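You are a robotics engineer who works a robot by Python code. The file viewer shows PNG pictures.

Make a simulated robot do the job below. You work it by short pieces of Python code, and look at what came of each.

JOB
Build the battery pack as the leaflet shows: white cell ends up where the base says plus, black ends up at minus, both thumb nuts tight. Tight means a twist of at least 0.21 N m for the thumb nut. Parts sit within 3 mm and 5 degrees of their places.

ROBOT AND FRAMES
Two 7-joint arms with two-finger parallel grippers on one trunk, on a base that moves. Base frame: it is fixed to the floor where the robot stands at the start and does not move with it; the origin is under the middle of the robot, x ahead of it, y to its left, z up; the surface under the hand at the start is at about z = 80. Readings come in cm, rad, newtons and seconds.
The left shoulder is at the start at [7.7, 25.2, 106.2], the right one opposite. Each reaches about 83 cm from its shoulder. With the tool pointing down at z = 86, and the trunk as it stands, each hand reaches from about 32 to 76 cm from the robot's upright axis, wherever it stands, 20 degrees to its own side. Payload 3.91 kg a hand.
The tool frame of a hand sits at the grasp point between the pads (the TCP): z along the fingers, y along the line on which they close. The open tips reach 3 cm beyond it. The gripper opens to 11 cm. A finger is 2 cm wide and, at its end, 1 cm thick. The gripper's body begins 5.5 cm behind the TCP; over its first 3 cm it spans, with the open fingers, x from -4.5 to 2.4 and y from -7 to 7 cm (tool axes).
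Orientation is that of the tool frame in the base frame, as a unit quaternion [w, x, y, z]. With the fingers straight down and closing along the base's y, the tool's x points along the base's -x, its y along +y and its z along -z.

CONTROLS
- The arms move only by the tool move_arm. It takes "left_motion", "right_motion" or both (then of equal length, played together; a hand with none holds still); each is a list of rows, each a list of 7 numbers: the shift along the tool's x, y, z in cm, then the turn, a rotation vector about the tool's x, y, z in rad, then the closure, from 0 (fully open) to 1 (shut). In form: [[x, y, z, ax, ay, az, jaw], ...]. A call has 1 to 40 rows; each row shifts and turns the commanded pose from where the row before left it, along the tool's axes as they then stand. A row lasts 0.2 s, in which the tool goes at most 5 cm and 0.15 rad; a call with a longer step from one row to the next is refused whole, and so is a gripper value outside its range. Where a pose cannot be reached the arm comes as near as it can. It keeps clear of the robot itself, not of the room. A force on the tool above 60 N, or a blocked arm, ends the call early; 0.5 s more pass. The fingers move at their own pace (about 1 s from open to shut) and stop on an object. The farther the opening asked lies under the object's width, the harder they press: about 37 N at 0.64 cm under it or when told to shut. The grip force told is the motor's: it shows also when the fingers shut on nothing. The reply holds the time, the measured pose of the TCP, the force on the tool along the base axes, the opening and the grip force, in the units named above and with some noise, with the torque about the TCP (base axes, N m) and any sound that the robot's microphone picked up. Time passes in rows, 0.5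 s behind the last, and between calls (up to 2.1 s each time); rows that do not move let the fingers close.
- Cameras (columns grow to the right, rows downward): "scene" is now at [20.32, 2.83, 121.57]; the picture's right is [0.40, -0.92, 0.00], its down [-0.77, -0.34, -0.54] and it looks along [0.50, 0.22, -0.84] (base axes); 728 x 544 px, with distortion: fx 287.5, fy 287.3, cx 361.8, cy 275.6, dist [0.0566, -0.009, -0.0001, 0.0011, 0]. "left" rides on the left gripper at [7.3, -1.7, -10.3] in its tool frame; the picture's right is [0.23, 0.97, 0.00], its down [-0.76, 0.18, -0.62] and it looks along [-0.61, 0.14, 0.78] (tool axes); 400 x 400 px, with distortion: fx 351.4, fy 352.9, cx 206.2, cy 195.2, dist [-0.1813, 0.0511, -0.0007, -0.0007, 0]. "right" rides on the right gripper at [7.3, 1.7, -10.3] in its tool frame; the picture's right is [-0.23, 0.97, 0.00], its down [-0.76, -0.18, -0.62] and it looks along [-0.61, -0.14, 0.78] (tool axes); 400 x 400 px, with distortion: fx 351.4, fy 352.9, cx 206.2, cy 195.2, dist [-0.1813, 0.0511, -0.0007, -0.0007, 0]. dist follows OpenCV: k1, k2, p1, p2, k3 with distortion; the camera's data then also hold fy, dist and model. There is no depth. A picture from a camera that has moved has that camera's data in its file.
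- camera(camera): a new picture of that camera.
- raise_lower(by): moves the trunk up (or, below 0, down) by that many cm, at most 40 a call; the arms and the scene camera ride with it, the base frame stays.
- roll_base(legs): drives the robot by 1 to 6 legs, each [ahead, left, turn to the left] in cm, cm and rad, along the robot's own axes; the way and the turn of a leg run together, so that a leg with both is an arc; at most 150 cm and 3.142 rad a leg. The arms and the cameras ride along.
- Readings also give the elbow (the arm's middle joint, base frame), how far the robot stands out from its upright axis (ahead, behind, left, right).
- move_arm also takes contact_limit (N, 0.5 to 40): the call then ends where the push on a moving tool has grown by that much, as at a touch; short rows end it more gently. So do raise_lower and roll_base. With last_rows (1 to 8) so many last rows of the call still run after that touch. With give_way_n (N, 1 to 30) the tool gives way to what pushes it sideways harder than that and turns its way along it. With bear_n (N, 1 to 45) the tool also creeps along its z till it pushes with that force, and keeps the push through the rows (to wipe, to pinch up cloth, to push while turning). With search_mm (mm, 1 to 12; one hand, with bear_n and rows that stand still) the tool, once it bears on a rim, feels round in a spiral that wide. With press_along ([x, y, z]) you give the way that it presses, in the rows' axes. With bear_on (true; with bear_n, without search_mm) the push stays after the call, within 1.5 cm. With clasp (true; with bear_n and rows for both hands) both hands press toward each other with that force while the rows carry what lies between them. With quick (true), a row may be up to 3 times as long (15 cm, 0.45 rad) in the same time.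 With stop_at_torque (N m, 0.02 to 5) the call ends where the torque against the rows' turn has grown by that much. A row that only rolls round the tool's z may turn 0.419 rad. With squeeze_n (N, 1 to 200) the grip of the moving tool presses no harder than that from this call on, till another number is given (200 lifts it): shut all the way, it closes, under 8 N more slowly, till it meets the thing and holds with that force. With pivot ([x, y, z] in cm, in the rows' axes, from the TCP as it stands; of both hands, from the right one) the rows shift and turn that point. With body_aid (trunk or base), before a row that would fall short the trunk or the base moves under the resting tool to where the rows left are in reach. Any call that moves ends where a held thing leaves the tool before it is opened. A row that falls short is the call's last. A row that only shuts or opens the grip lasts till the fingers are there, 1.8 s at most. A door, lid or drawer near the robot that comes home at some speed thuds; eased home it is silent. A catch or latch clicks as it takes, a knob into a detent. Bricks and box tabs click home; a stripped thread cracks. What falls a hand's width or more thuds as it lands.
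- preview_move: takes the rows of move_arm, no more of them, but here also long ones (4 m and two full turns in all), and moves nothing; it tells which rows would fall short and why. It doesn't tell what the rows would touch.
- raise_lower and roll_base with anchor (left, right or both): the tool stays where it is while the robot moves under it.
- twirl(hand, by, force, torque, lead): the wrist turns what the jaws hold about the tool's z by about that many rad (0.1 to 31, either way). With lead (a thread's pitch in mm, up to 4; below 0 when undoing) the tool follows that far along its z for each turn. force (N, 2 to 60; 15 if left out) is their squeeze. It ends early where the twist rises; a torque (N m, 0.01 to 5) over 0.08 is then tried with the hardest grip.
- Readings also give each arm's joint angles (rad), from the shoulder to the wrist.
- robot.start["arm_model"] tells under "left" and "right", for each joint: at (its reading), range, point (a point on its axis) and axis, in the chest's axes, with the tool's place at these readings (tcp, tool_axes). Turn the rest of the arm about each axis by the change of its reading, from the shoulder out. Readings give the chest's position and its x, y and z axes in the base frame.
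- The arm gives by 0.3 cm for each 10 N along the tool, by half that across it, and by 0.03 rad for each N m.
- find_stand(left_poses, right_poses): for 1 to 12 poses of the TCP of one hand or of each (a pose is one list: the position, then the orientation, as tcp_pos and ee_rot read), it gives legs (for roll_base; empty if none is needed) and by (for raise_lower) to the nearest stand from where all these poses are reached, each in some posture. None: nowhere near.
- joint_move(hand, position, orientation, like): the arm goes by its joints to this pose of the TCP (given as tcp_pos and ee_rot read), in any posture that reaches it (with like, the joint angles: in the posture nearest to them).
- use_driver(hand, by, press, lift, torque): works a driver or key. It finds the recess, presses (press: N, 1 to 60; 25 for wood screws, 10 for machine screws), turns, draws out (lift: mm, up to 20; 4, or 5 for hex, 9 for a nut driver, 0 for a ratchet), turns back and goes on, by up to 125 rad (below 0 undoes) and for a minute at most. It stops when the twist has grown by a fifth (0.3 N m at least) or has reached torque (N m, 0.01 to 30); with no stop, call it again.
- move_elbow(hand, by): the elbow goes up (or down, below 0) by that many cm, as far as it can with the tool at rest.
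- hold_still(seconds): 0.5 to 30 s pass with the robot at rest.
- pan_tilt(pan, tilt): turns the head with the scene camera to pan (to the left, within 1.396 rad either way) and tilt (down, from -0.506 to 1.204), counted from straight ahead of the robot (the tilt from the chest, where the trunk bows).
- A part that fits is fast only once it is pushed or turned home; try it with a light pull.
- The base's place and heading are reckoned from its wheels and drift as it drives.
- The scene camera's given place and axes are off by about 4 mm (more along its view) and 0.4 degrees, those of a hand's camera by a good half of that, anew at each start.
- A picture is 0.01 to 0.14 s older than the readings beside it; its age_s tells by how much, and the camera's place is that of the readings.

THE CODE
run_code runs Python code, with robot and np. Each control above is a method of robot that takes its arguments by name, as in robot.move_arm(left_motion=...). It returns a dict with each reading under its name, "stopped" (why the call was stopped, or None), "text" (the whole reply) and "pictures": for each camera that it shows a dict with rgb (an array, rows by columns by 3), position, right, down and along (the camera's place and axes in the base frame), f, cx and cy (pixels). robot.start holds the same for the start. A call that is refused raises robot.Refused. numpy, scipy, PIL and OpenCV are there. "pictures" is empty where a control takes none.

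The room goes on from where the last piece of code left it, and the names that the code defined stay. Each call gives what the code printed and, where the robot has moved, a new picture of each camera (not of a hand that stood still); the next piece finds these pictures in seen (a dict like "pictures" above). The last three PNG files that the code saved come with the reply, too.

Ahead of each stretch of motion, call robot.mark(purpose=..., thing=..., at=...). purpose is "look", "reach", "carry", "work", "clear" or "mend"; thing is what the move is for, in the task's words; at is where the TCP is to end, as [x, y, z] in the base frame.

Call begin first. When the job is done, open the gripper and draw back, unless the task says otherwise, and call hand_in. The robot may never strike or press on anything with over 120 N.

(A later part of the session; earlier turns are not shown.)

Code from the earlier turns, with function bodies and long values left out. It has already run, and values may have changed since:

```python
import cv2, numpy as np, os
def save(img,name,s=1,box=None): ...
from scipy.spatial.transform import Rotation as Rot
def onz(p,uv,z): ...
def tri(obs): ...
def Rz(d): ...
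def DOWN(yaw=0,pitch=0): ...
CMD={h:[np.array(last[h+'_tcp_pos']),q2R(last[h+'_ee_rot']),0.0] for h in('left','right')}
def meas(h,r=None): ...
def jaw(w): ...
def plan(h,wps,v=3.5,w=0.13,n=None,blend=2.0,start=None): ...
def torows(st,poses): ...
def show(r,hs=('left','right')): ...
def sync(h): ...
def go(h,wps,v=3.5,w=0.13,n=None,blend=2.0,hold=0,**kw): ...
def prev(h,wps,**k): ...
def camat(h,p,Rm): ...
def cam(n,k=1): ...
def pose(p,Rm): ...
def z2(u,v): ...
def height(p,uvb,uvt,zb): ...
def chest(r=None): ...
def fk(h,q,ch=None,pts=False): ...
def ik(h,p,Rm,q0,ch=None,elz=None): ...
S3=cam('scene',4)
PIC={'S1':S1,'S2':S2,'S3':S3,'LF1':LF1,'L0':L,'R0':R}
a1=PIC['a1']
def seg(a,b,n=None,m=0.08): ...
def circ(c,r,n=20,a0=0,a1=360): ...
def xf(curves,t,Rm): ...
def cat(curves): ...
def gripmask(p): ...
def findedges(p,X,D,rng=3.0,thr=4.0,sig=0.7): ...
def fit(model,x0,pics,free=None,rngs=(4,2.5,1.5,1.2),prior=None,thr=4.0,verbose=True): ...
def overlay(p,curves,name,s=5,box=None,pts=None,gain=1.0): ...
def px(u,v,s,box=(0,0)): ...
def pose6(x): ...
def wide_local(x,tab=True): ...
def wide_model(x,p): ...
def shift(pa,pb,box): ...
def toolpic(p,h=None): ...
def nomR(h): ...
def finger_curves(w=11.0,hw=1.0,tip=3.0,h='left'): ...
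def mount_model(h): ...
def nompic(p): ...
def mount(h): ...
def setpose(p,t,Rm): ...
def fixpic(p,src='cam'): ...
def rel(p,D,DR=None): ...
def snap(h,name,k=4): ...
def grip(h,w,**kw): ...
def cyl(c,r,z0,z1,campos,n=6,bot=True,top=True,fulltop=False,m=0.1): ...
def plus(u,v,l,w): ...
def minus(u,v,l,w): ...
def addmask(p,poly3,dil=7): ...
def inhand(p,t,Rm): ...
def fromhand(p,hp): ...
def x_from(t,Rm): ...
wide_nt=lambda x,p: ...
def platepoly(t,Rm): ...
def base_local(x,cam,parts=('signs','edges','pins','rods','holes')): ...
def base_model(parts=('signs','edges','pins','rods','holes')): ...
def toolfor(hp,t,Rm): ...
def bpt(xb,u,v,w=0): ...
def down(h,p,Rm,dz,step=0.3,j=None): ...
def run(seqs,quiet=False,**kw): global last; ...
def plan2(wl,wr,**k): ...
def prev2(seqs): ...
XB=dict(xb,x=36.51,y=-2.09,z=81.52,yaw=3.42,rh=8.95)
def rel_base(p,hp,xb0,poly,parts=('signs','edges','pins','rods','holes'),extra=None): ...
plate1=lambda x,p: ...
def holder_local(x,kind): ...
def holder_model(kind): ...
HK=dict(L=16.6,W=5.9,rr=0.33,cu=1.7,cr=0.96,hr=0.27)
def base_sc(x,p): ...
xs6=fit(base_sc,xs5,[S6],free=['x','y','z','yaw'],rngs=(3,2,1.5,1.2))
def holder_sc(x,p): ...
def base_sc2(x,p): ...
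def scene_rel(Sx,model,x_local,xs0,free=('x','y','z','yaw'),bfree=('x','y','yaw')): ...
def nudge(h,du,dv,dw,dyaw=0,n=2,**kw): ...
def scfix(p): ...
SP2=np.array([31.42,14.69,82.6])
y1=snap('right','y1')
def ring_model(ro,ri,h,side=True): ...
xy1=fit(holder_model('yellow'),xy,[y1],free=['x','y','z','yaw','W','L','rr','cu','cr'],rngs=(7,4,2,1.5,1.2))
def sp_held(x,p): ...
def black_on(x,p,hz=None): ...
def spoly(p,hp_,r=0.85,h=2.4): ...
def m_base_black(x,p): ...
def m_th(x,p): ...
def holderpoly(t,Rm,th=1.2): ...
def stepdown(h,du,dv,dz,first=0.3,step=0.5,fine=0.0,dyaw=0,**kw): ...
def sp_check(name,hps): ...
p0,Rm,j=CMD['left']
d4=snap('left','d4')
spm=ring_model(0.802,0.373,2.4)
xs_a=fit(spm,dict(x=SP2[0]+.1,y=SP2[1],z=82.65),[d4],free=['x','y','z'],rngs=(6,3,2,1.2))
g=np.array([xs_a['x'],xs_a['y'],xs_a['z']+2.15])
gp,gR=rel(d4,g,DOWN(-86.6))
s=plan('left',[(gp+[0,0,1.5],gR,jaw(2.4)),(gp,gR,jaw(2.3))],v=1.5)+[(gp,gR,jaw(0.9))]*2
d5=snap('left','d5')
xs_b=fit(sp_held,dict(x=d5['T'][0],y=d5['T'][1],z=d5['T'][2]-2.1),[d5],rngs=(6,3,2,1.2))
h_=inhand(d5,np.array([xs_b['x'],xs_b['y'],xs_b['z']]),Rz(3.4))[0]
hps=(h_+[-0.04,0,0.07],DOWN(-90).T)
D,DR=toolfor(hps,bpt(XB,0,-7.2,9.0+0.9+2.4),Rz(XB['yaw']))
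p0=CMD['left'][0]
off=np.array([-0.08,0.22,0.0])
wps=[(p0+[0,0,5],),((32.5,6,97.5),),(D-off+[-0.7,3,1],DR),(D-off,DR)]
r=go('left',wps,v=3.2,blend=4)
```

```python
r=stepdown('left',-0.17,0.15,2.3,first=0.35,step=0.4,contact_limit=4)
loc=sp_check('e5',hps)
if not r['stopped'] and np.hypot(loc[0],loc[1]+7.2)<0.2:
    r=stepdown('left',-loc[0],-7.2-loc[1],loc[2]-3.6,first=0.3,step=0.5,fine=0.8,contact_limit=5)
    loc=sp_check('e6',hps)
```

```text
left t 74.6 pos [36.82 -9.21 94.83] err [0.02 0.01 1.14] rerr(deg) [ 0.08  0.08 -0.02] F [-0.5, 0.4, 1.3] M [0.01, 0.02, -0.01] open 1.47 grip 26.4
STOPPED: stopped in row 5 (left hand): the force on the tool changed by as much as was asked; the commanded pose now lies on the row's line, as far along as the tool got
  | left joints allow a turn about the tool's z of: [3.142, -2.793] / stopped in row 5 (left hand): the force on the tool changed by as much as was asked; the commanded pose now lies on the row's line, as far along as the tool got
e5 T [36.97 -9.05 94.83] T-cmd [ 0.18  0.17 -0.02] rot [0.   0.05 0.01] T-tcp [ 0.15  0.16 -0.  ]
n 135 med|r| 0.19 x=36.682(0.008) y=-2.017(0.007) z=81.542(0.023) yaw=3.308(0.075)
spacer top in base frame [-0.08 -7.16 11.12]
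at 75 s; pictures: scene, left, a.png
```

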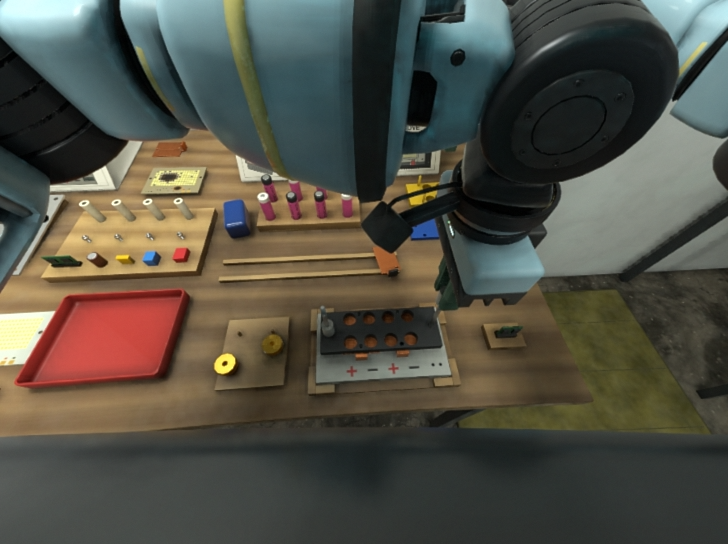

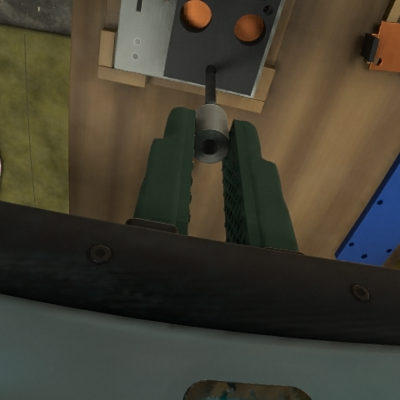

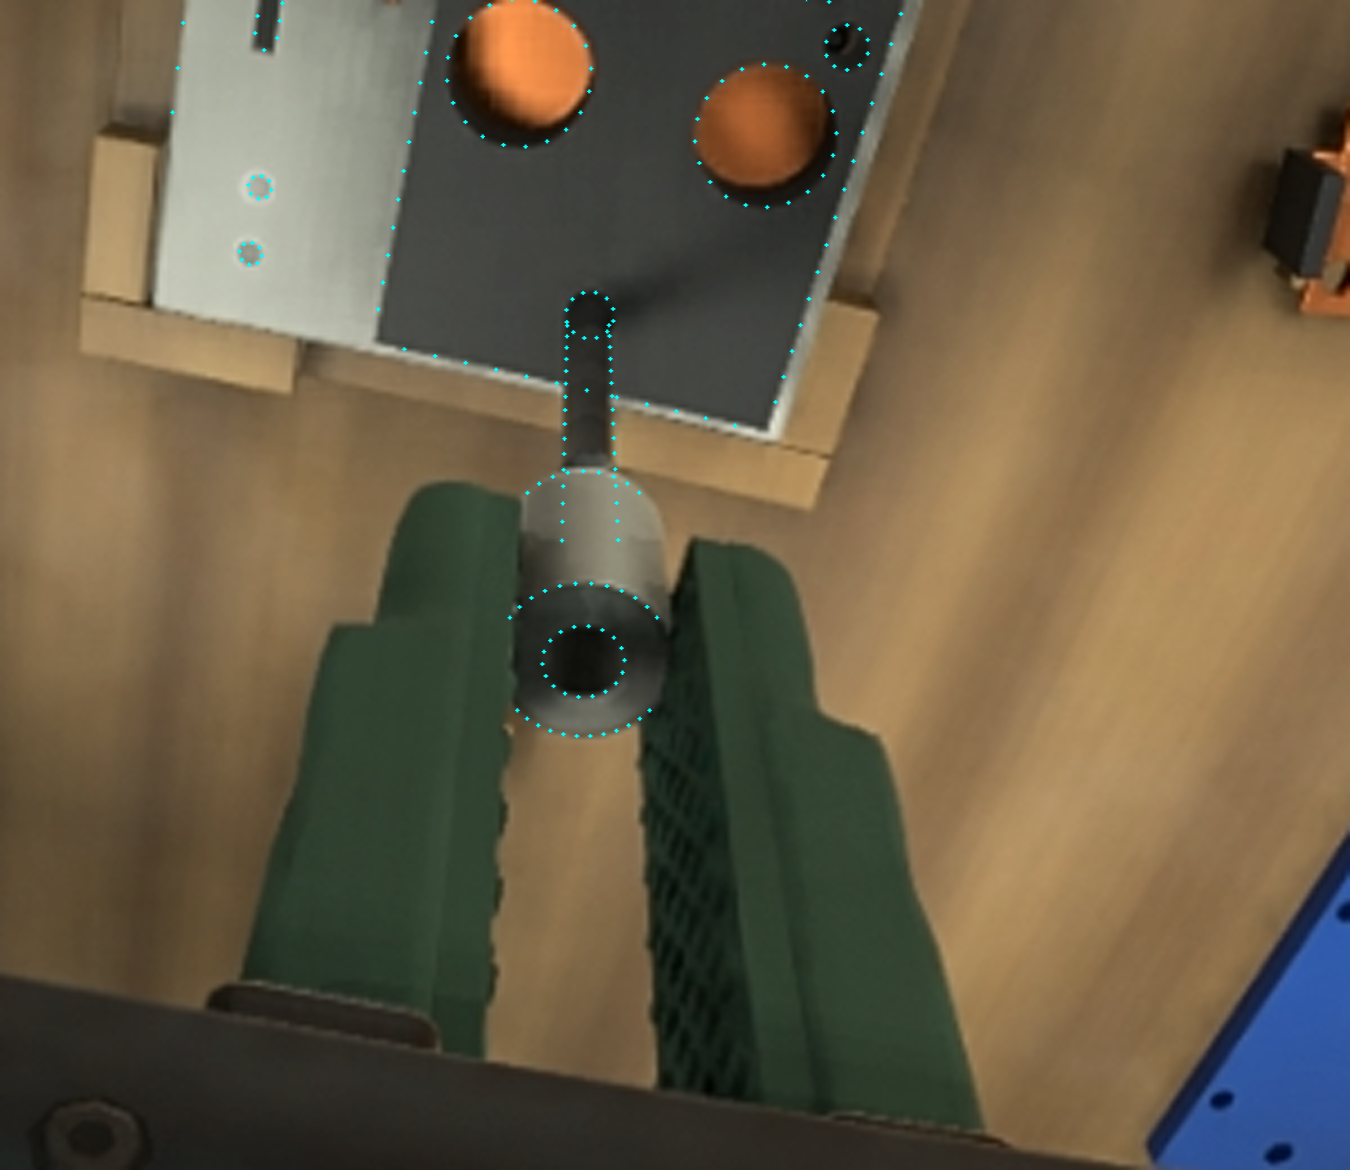

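```python
p0,Rm,j=CMD['left']; p1=p0+Rz(3.4)@[0.10,-0.06,0.08]
r=run({'left':[(p1,Rm,j)]+down('left',p1,Rm,0.6,0.2)+down('left',p1-[0,0,0.6],Rm,0.8,0.4)},contact_limit=4)
loc=sp_check('e6',hps)
if not r['stopped'] and np.hypot(loc[0],loc[1]+7.2)<0.2:
    r=stepdown('left',-loc[0],-7.22-loc[1],loc[2]-3.6,first=0.2,step=0.5,fine=0.8,contact_limit=5)
    loc=sp_check('e7',hps)
```

```text
left t 76.1 pos [36.98 -9.19 93.58] err [0.08 0.09 0.05] rerr(deg) [-0.16 -0.   -0.02] F [-0.1, -1.5, 0.4] M [-0.07, -0.04, 0.03] open 1.47 grip 26.9
  | left joints allow a turn about the tool's z of: [3.142, -2.793]
e6 T [36.99 -9.13 93.4 ] T-cmd [ 0.09  0.14 -0.13] rot [-0.15 -0.03 -0.01] T-tcp [ 0.01  0.06 -0.18]
n 130 med|r| 0.23 x=36.651(0.008) y=-2.033(0.007) z=81.464(0.024) yaw=3.338(0.072)
spacer top in base frame [-0.03 -7.23  9.77]
left t 77.3 pos [36.95 -9.08 92.88] err [0.02 0.18 5.52] rerr(deg) [-0.16 -0.   -0.02] F [-0.2, -3.7, 0.8] M [-0.09, -0.03, 0.01] open 1.47 grip 26.1
STOPPED: stopped in row 4 (left hand): the force on the tool changed by as much as was asked; the commanded pose now lies on the row's line, as far along as the tool got
  | left joints allow a turn about the tool's z of: [3.142, -2.793] / stopped in row 4 (left hand): the force on the tool changed by as much as was asked; the commanded pose now lies on the row's line, as far along as the tool got
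e7 T [36.95 -9.19 92.91] T-cmd [0.02 0.07 0.09] rot [-0.13  0.06 -0.04] T-tcp [ 0.   -0.11  0.03]
n 134 med|r| 0.26 x=36.602(0.008) y=-2.087(0.007) z=81.621(0.023) yaw=3.220(0.080)
spacer top in base frame [-0.01 -7.23  9.13]
at 77 s; pictures: scene, left, a.png
```

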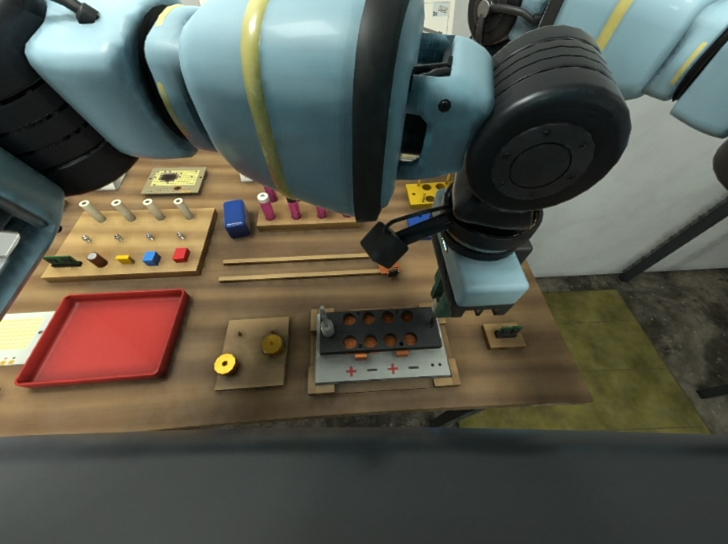

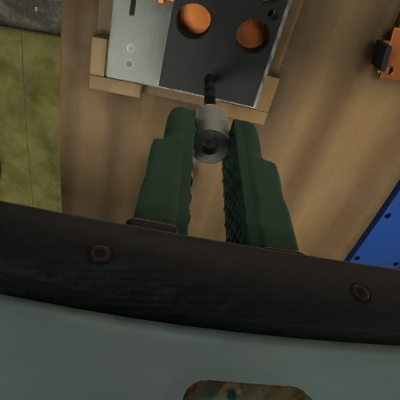

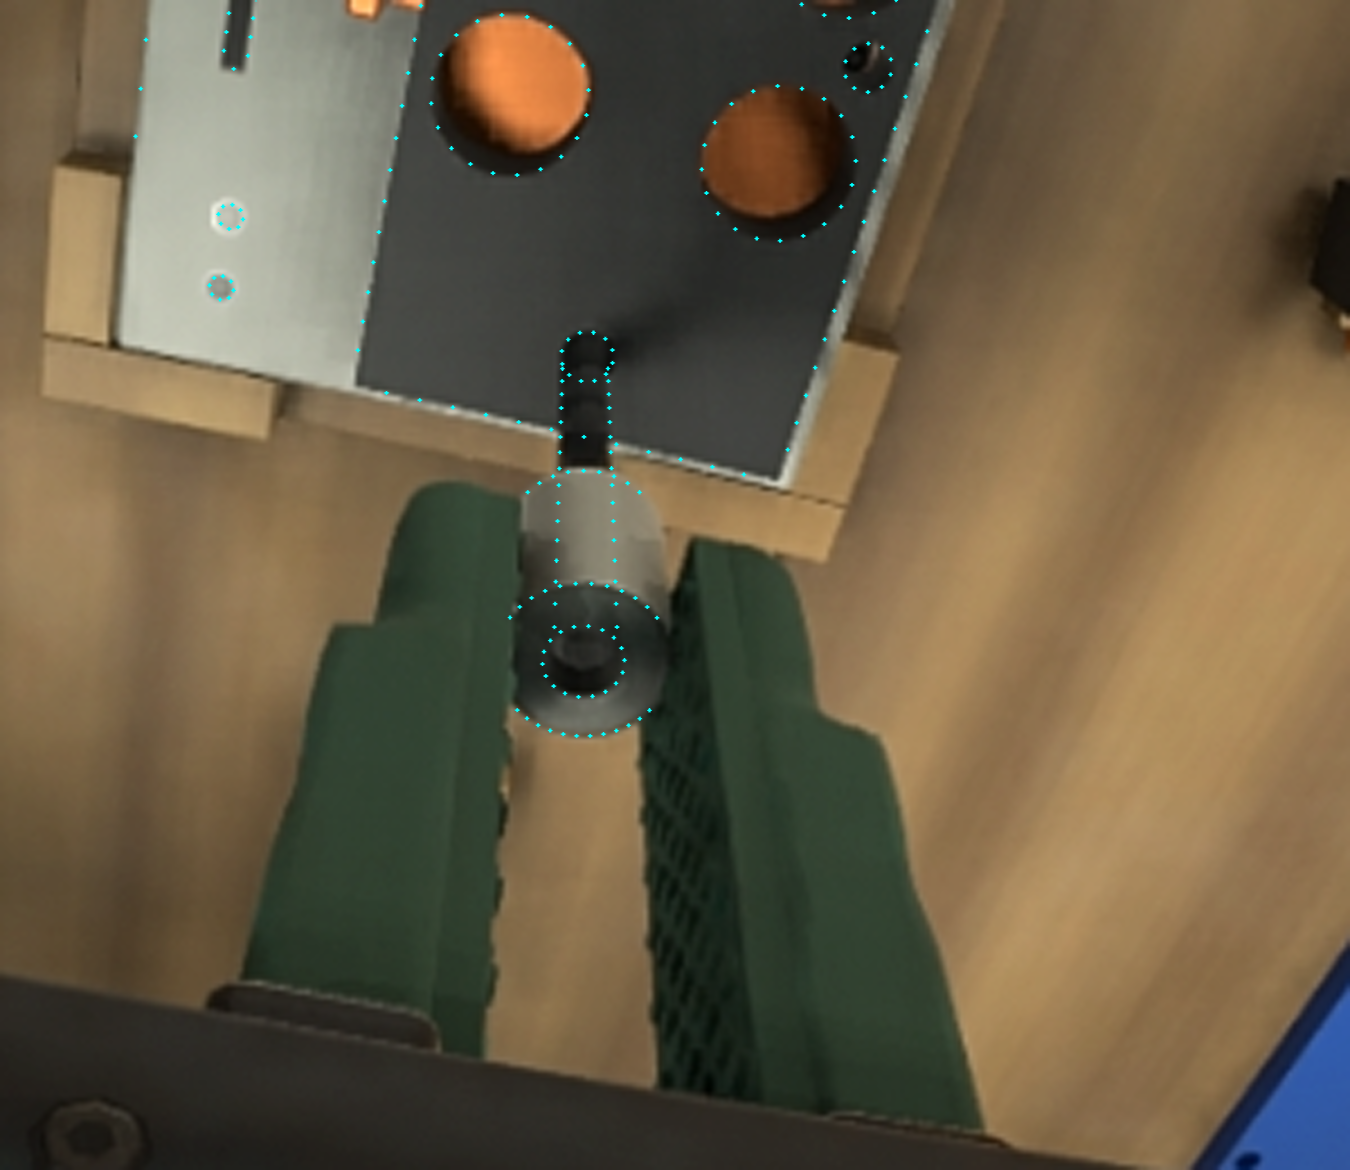

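```python
r=stepdown('left',0.0,-0.12,loc[2]-3.6,first=0.0001,step=0.45,fine=0.8,contact_limit=6)
loc=sp_check('e8',hps)
```

```text
left t 78.5 pos [36.94 -9.09 92.88] err [0.   0.29 5.58] rerr(deg) [ 0.08  0.08 -0.02] F [0.4, -1.0, 1.2] M [-0.03, 0.01, 0.02] open 1.47 grip 26.6
STOPPED: stopped in row 3 (left hand): the force on the tool changed by as much as was asked; the commanded pose now lies on the row's line, as far along as the tool got
  | left joints allow a turn about the tool's z of: [3.142, -2.793] / stopped in row 3 (left hand): the force on the tool changed by as much as was asked; the commanded pose now lies on the row's line, as far along as the tool got
e8 T [37.01 -9.19 92.93] T-cmd [0.08 0.08 0.11] rot [-0.09 -0.01 -0.02] T-tcp [ 0.07 -0.1   0.05]
n 135 med|r| 0.24 x=36.671(0.007) y=-2.097(0.007) z=81.639(0.022) yaw=3.237(0.078)
spacer top in base frame [-0.03 -7.22  9.13]
at 79 s; pictures: scene, a.png
```

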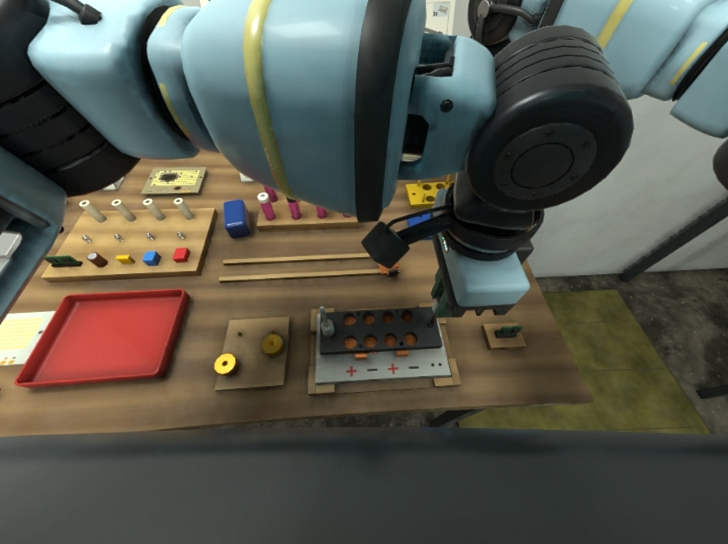

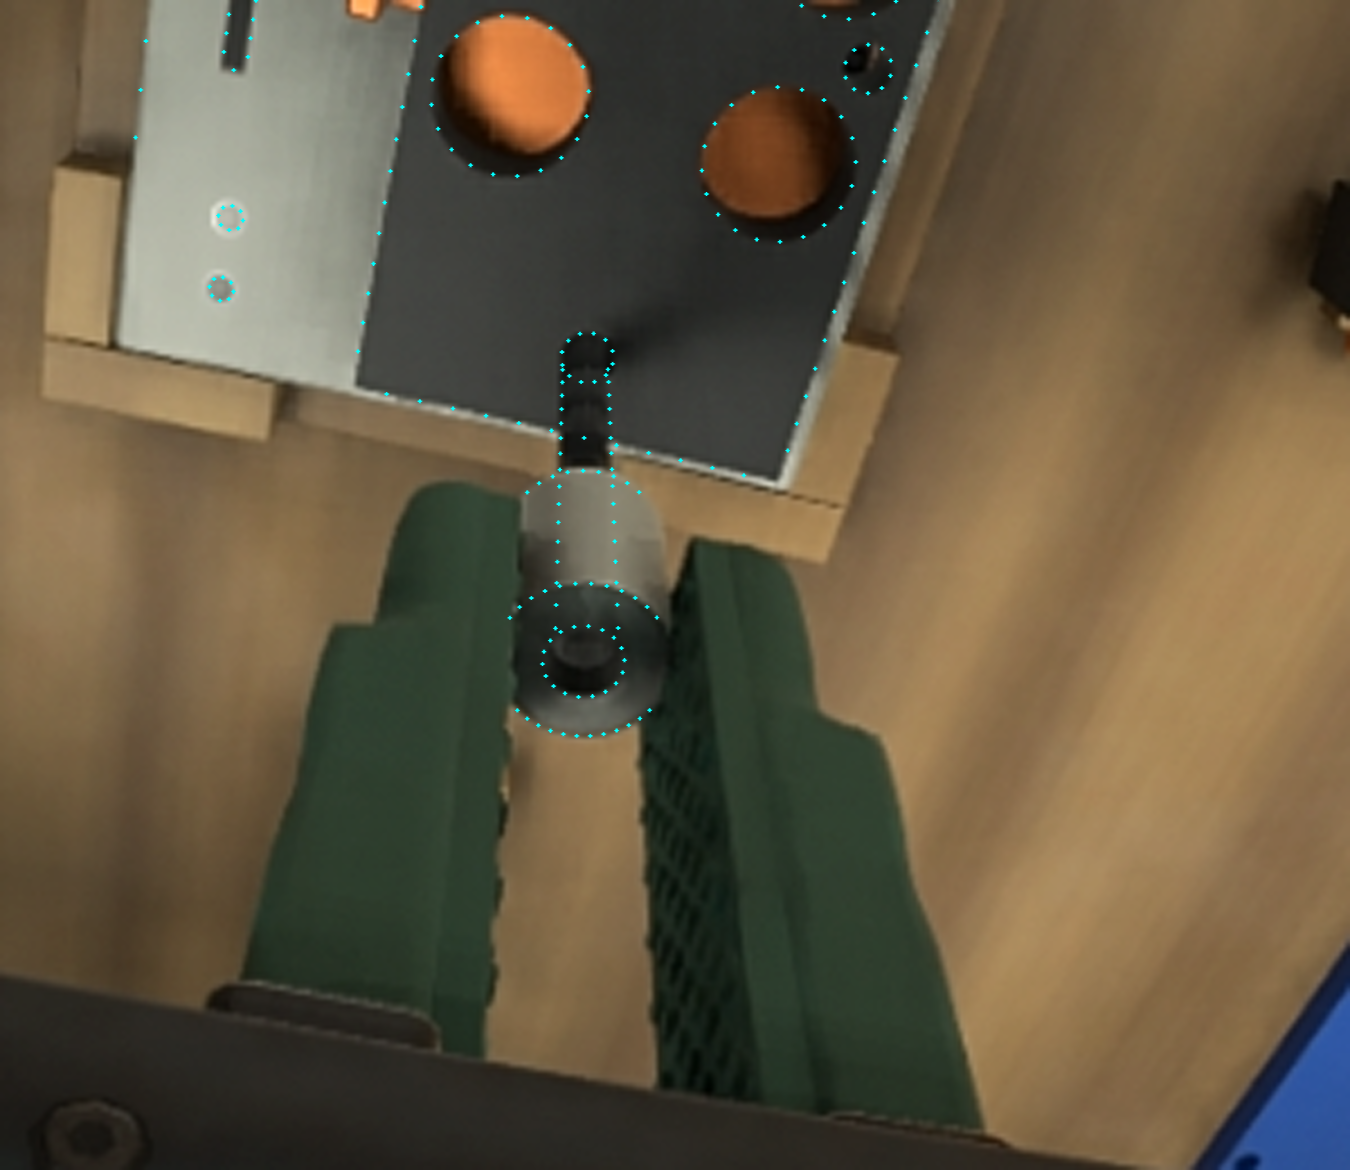

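```python
p0,Rm,j=CMD['left']; p1=p0+Rz(3.4)@[0.02,-0.13,0.1]
r=run({'left':[(p1,Rm,j)]+down('left',p1,Rm,0.6,0.2)+down('left',p1-[0,0,0.6],Rm,4.2,0.47)+down('left',p1-[0,0,4.8],Rm,0.8,0.2)},contact_limit=6)
loc=sp_check('e9',hps)
```

```text
left t 79.9 pos [37.07 -9.35 92.88] err [0.11 0.05 5.55] rerr(deg) [ 0.08  0.08 -0.02] F [-0.6, 0.2, 1.0] M [0.01, 0.02, -0.02] open 1.47 grip 26.6
STOPPED: stopped in row 4 (left hand): the force on the tool changed by as much as was asked; the commanded pose now lies on the row's line, as far along as the tool got
  | left joints allow a turn about the tool's z of: [3.142, -2.793] / stopped in row 4 (left hand): the force on the tool changed by as much as was asked; the commanded pose now lies on the row's line, as far along as the tool got
e9 T [36.96 -9.29 92.89] T-cmd [-0.    0.11  0.06] rot [-0.04 -0.12 -0.05] T-tcp [-0.11  0.06  0.01]
n 126 med|r| 0.21 x=36.565(0.008) y=-2.025(0.006) z=81.594(0.019) yaw=3.265(0.075)
spacer top in base frame [ 0.02 -7.4   9.13]
at 80 s; pictures: scene, a.png
```

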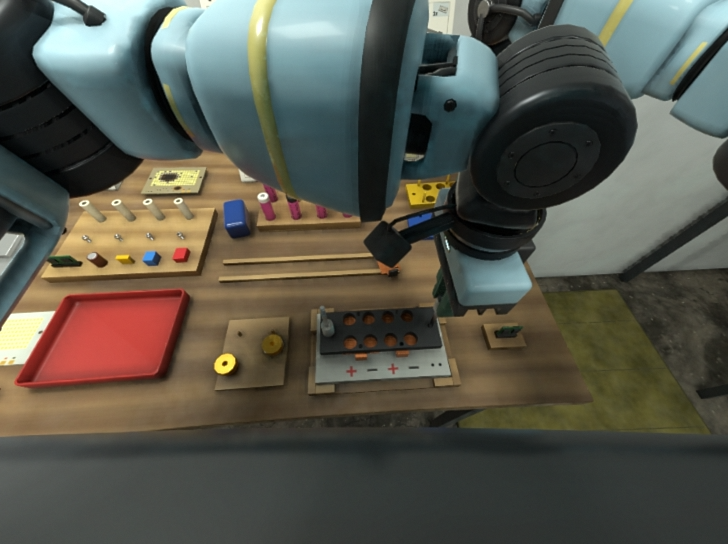

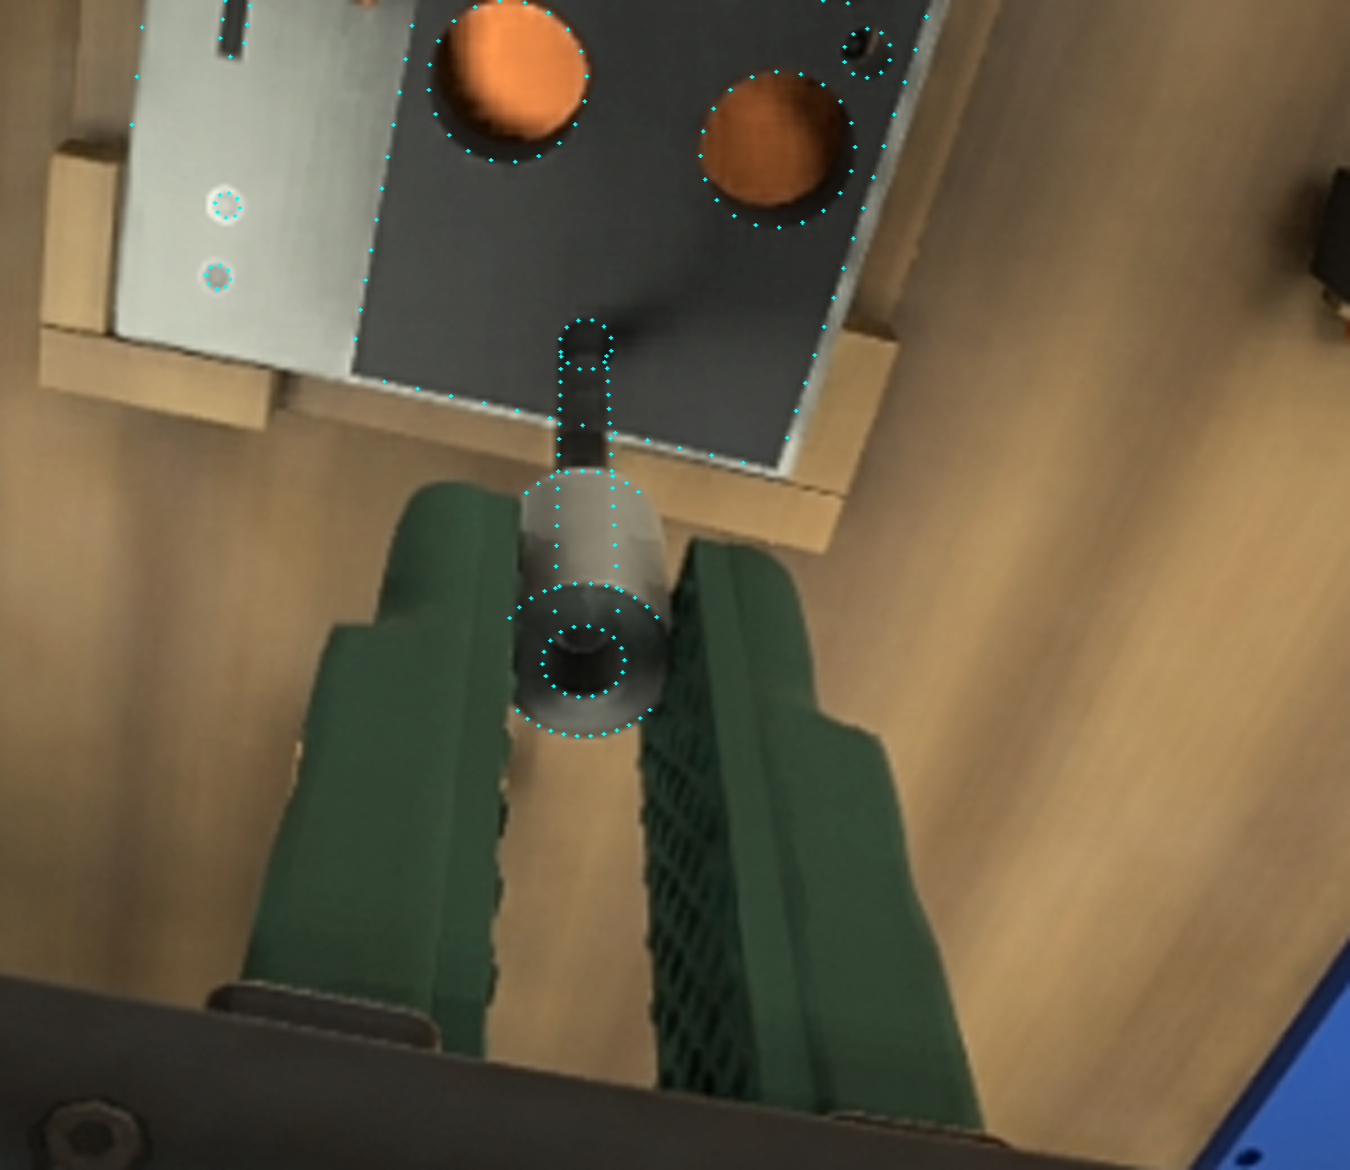

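```python
p0,Rm,j=CMD['left']; p1=p0+Rz(3.4)@[-0.01,0.085,0.15]
r=run({'left':[(p1,Rm,j)]+down('left',p1,Rm,0.6,0.2)+down('left',p1-[0,0,0.6],Rm,4.2,0.47)+down('left',p1-[0,0,4.8],Rm,0.8,0.2)},contact_limit=6)
loc=sp_check('e10',hps)
```

```text
left t 83.7 pos [37.09 -9.29 87.44] err [0.15 0.03 0.06] rerr(deg) [ 0.    0.   -0.02] F [-0.6, 0.3, -0.9] M [-0.03, -0.01, -0.02] open 1.47 grip 26.6
  | left joints allow a turn about the tool's z of: [3.142, -2.793]
e10 T [37.03 -9.36 87.49] T-cmd [ 0.09 -0.04  0.12] rot [-0.14 -0.13  0.09] T-tcp [-0.06 -0.07  0.05]
n 131 med|r| 0.28 x=36.608(0.006) y=-2.161(0.005) z=81.630(0.011) yaw=3.283(0.062)
spacer top in base frame [ 0.06 -7.33  3.7 ]
at 84 s; pictures: scene, left, a.png
```

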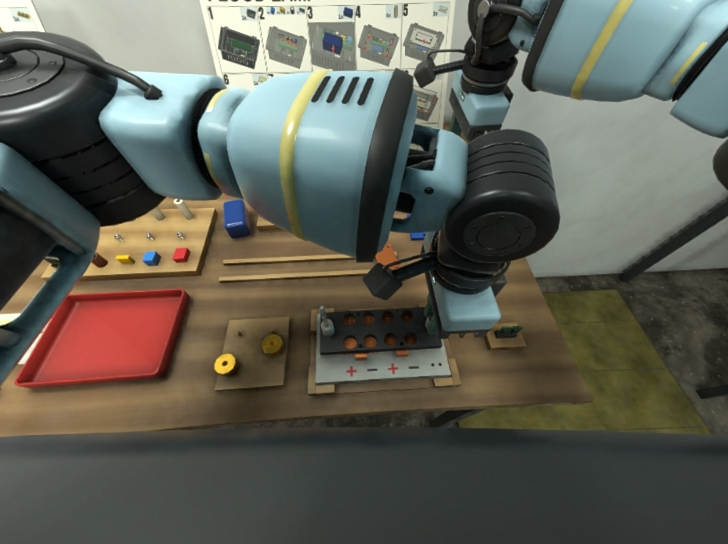

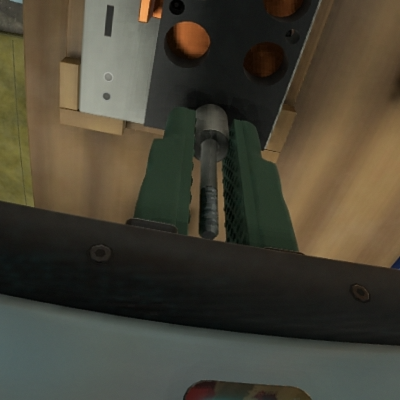

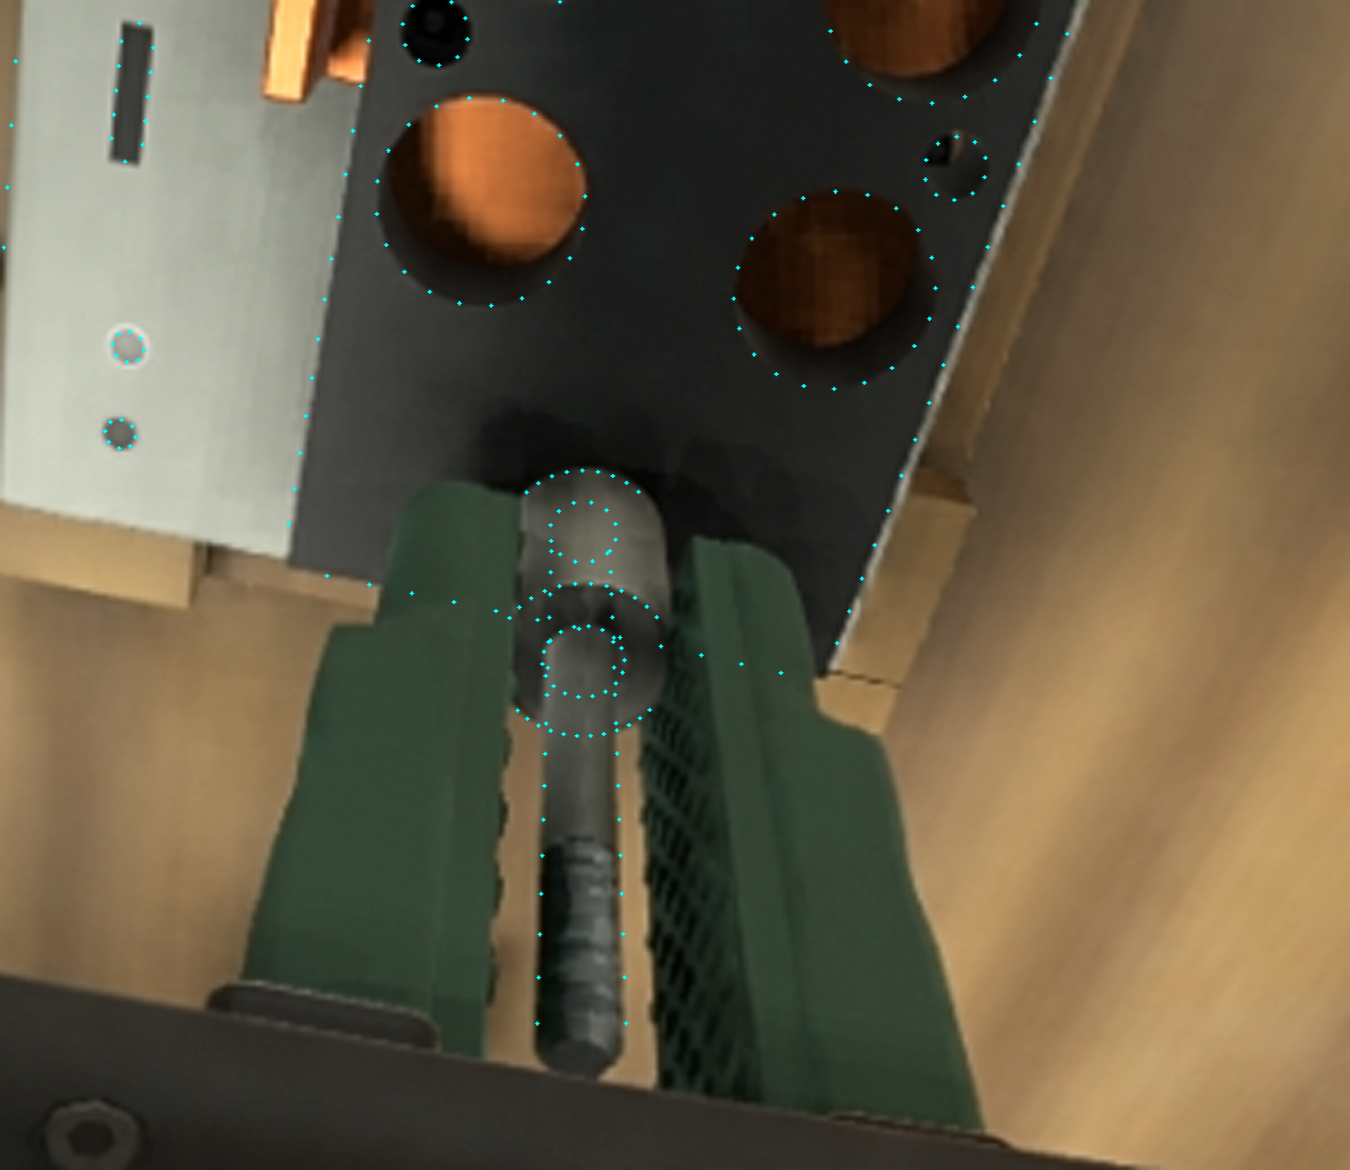

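```python
S3c=scfix(dict(S3))
cpx={'FW1':(362,166),'FB2':(461,165),'FB3':(558,160),'FW4':(654,156),'RB1':(373,104),'RW2':(466,100),'RW3':(560,97),'RB4':(650,95)}
print(tri([(PIC['L0'],px(239,522,3)),(S3c,px(362,166,3.5,(160,150)))]),tri([(PIC['L0'],px(245,623,3)),(S3c,px(373,104,3.5,(160,150)))]))
print(tri([(a1,px(1123,845,3.5)),(S3c,px(461,165,3.5,(160,150)))]))
CELL={k:onz(S3c,px(*v,3.5,(160,150)),86.5) for k,v in cpx.items()}
for k in CELL: print(k,CELL[k])
```

```text
(array([59.73, 17.62, 86.34]), [array([ 0.7, -1.3]), array([ 0.2, -0.9])]) (array([64.53, 17.91, 86.28]), [array([ 0.8, -1.7]), array([ 0.2, -1.2])])
(array([59.69, 12.7 , 86.49]), [array([-1.2, -1.6]), array([ 0.1, -0.9])])
FW1 [59.33 17.54 86.5 ]
FB2 [59.45 12.68 86.5 ]
FB3 [59.84  7.91 86.5 ]
FW4 [60.14  3.12 86.5 ]
RB1 [63.93 17.78 86.5 ]
RW2 [64.3  13.03 86.5 ]
RW3 [64.58  8.16 86.5 ]
RB4 [64.76  3.45 86.5 ]
at 84 s; pictures: none, as the robot has not moved
```

```python
for k in CELL: CELL[k]=CELL[k]+[0.25,0,-0.1]
xy1=dict(xy1,**{k:HK[k] for k in('L','W','rr','cu','cr')})
gy=bpt(xy1,0,0,2.15); gp,gR=rel(y1,gy,DOWN(xy1['yaw']-90))
robot.mark(purpose='reach',thing='yellow cell holder',at=list(gy))
p0,Rm,j=CMD['left']
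sl=[(p0,Rm,jaw(3.0))]*2+plan('left',[(p0+[-0.25,4.5,2],None,jaw(3.2)),((48,8,95),None,jaw(4)),(CELL['FW1']+[0,0,7],None,jaw(4.5))],start=(p0,Rm,jaw(3.0)),v=3.2,blend=3)
sr=plan('right',[(gp+[0,0,2],gR,jaw(6.9)),(gp,gR,jaw(6.8))],v=1.6)+[(gp,gR,jaw(5.0))]*2
sr=[tuple(CMD['right'])]*(len(sl)-len(sr))+sr
seqs={'left':sl,'right':sr}; prev2(seqs)
r=run(seqs)
y2=snap('right','y2'); f1=snap('left','f1')
xy2=fit(holder_model('yellow'),xy1,[y2],free=['x','y','z','yaw'],rngs=(6,3,2,1.5,1.2))
hp=inhand(y2,*pose6(xy2)); print(hp[0],np.degrees(Rot.from_matrix(hp[1]@DOWN(-90)).as_rotvec()))
overlay(y2,holder_model('yellow')(xy2,y2),'a.png',4.5,(60,0,340,260))
save(f1['rgb'],'b.png',4,(60,0,400,270))
```

```text
16 every row is in reach
left t 87.9 pos [59.6  17.73 93.26] err [ 0.02  0.19 -0.14] rerr(deg) [-0.08  0.08  0.23] F [0.6, 0.1, 0.3] M [0.01, 0.01, 0.01] open 4.45 grip 0.0
right t 87.9 pos [ 66.92 -17.33  83.12] err [-0.17  0.22  0.23] rerr(deg) [-0.02 -0.33 -0.16] F [-0.3, 0.0, 2.0] M [-0.14, 0.06, -0.04] open 5.85 grip 33.7
  | left joints allow a turn about the tool's z of: [2.269, -3.665] / right joints allow a turn about the tool's z of: [4.014, -1.92]
y2 T [ 67.1  -17.22  83.16] T-cmd [0.01 0.33 0.26] rot [-0.05 -0.24 -0.33] T-tcp [0.18 0.11 0.04]
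f1 T [59.6  17.65 93.21] T-cmd [ 0.02  0.12 -0.19] rot [ 0.01 -0.06  0.45] T-tcp [-0.   -0.08 -0.05]
n 191 med|r| 0.08 x=67.067(0.002) y=-17.255(0.003) z=81.013(0.006) yaw=4.583(0.024)
[-0.03 -0.03  2.14] [-0.09  0.02 -0.13]
at 88 s; pictures: scene, right, left, a.png, b.png
```

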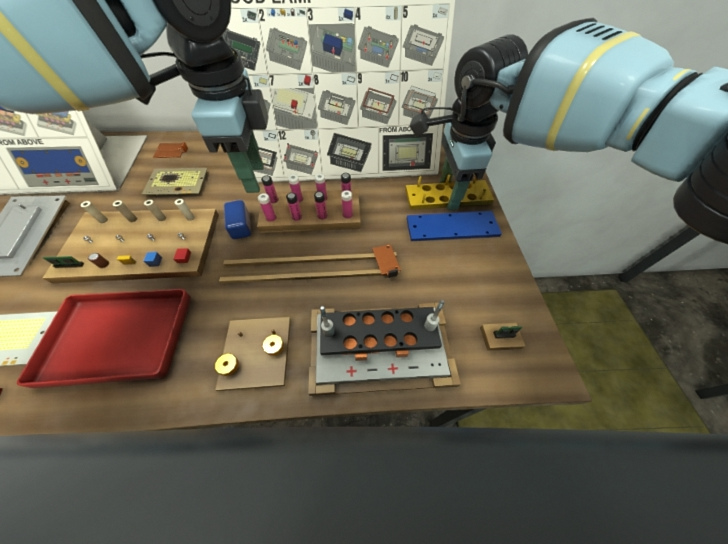

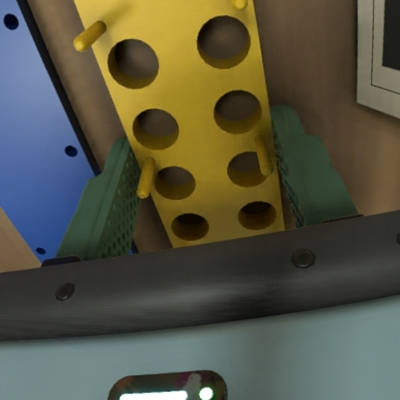

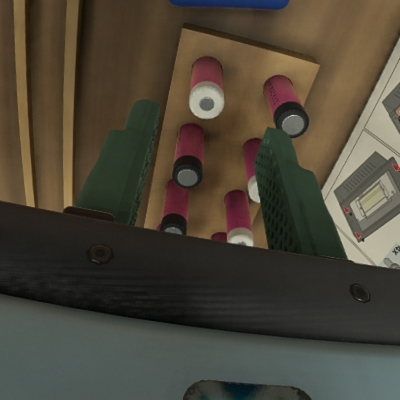

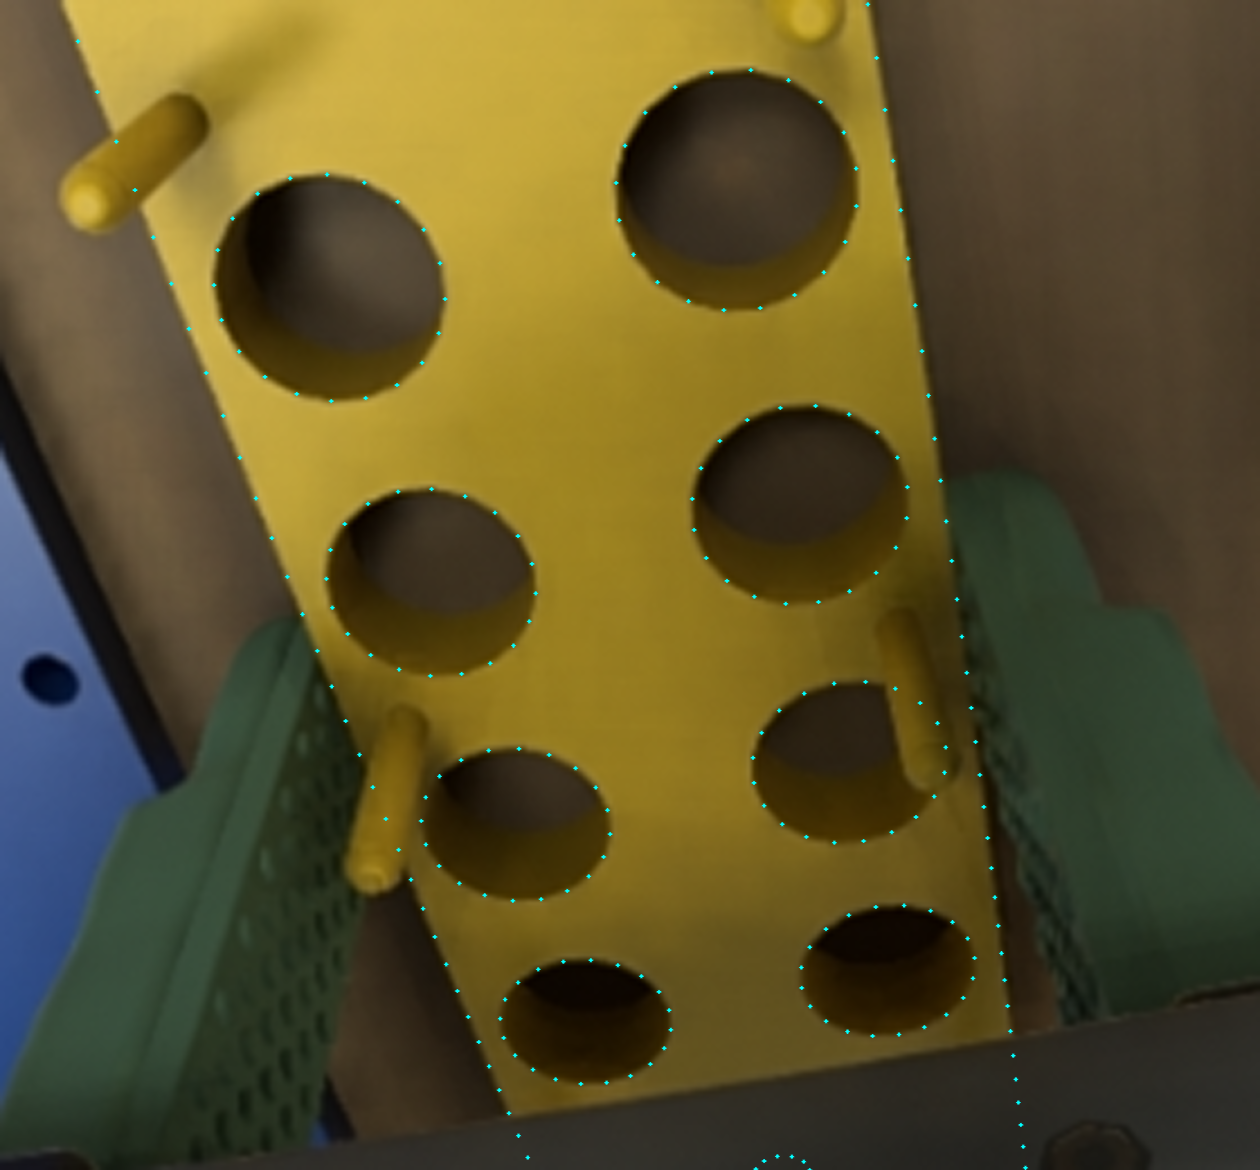

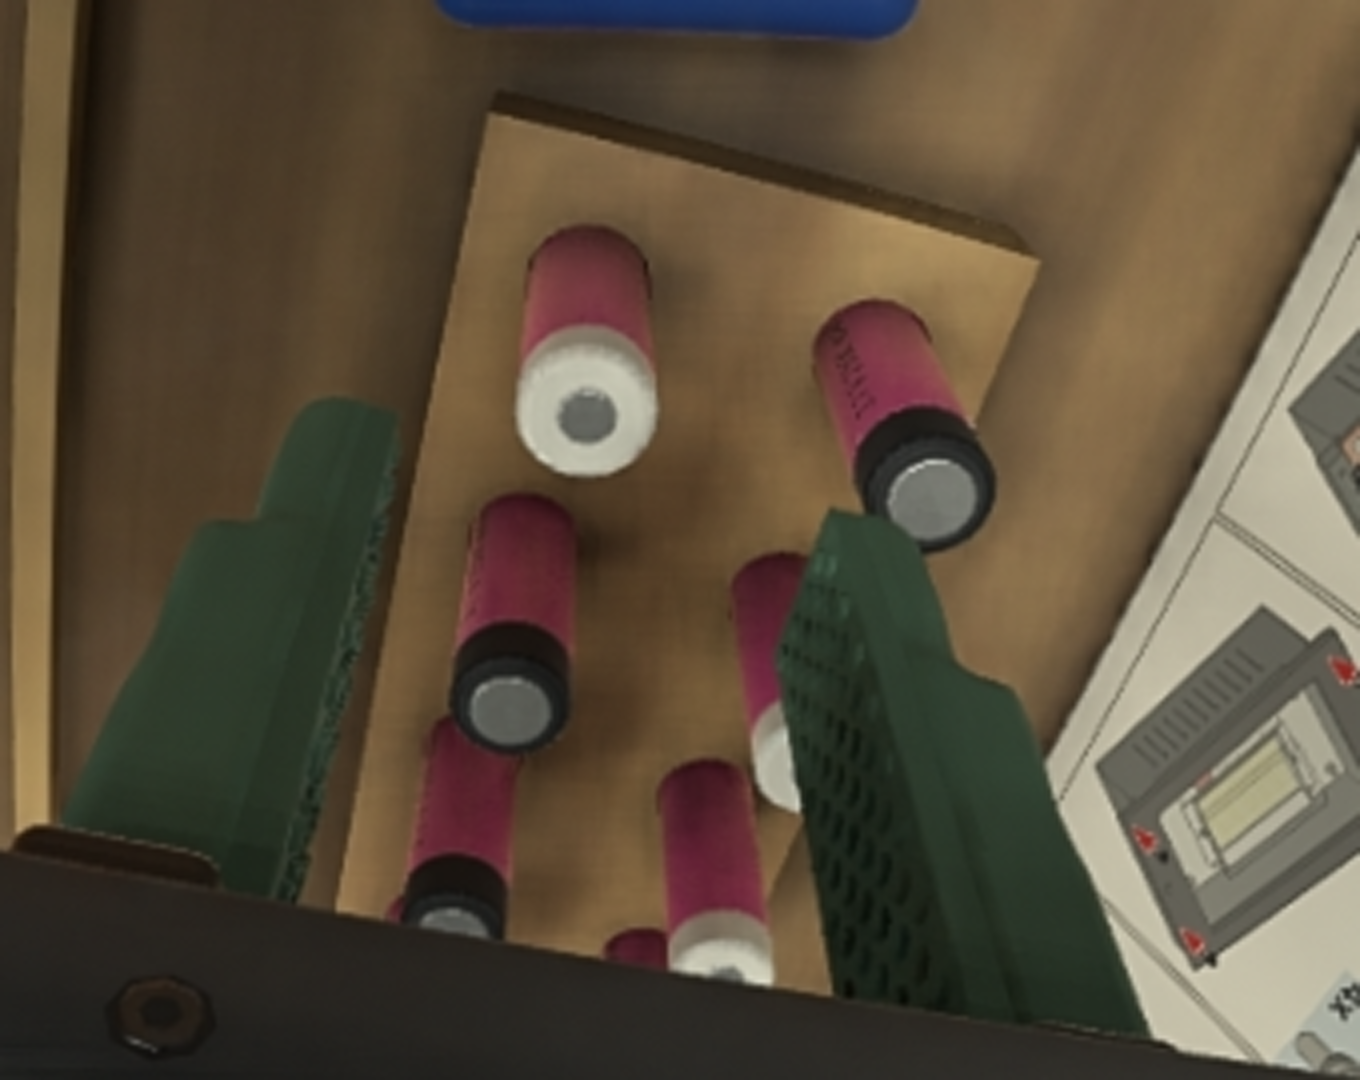

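```python
def ypins(x,p,vs=(-1,0,1),us=(-1,1)):
    t,Rm=pose6(x); cam_=Rm.T@(p['position']-t); o=[]
    for s in us:
        for k in vs: o+=cyl((s*x['pu'],k*x['pv']),x['pr'],0,x['ph'],cam_,n=7,bot=True,top=True)
    return xf(o,t,Rm)
xyp=fit(ypins,dict(xy1,pu=2.4,pv=5.3,pr=0.225,ph=2.4),[y1],free=['pu','pv','pr','ph'],rngs=(5,3,2,1.2))
xyp2=fit(ypins,dict(xy2,**{k:xyp[k] for k in('pu','pv','pr','ph')}),[y2],free=['pu','pv','pr','ph'],rngs=(5,3,2,1.2))
overlay(y2,ypins(xyp2,y2),'a.png',4.5,(60,0,340,260))
D,DR=toolfor(hp,bpt(XB,0,0,10.85),Rz(XB['yaw']))
robot.mark(purpose='carry',thing='yellow cell holder',at=list(bpt(XB,0,0,7.15)))
p0=CMD['right'][0]; off=np.array([-0.08,0.2,0.05])
wps=[(p0+[0,0,5],),((46,-5,96),DR),(D-off+[2,0,0.5],DR),(D-off,DR)]
s=plan('right',wps,v=3.5,blend=5); prev2({'right':s})
r=run({'right':s})
y3=snap('right','y3'); S12=snap('scene','S12')
def holder_sc(x,p,th=1.2):
    o=[circ((0,s*7.2,0),0.342,12) for s in(-1,1)]+[circ((s*1.7,4.2,0),0.955,20) for s in(-1,1)]
    o+=[seg((-2.95,s*8.3,0),(2.95,s*8.3,0),12) for s in(-1,1)]+[seg((2.95,s*8.3,0),(2.95,s*6,0),8) for s in(-1,1)]+[seg((-2.95,s*8.3,-th),(-2.95,s*2,-th),12) for s in(-1,1)]
    return xf(o,*pose6(x))
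xs12,xhs,loc=scene_rel(S12,holder_sc,dict(HK,loc=(0,0,10.85)),xs6)
overlay(S12,base_sc(xs12,S12)+holder_sc(xhs,S12),'b.png',8,(295,235,470,400))
```

```text
n 81 med|r| 0.20 pu=2.393(0.004) pv=5.274(0.009) pr=0.231(0.004) ph=2.187(0.020)
n 68 med|r| 0.25 pu=2.393(0.004) pv=5.289(0.008) pr=0.234(0.004) ph=2.233(0.012)
14 every row is in reach
right t 91.0 pos [36.33 -1.89 94.48] err [-0.29  0.35  0.02] rerr(deg) [ 0.04 -0.58  0.27] F [-2.1, -0.7, -1.4] M [0.01, 0.02, -0.06] open 5.85 grip 33.3
  | right joints allow a turn about the tool's z of: [3.142, -3.142]
y3 T [36.59 -1.95 94.64] T-cmd [-0.04  0.28  0.17] rot [-0.08 -0.44  0.06] T-tcp [ 0.26 -0.06  0.16]
n 80 med|r| 0.08 x=36.725(0.007) y=-2.452(0.012) yaw=3.462(0.093)
n 127 med|r| 0.16 x=36.561(0.015) y=-2.387(0.006) z=92.608(0.024) yaw=3.743(0.072)
scene: part in base frame [-0.16  0.08 10.94] dyaw 0.28
at 91 s; pictures: scene, right, a.png, b.png
```

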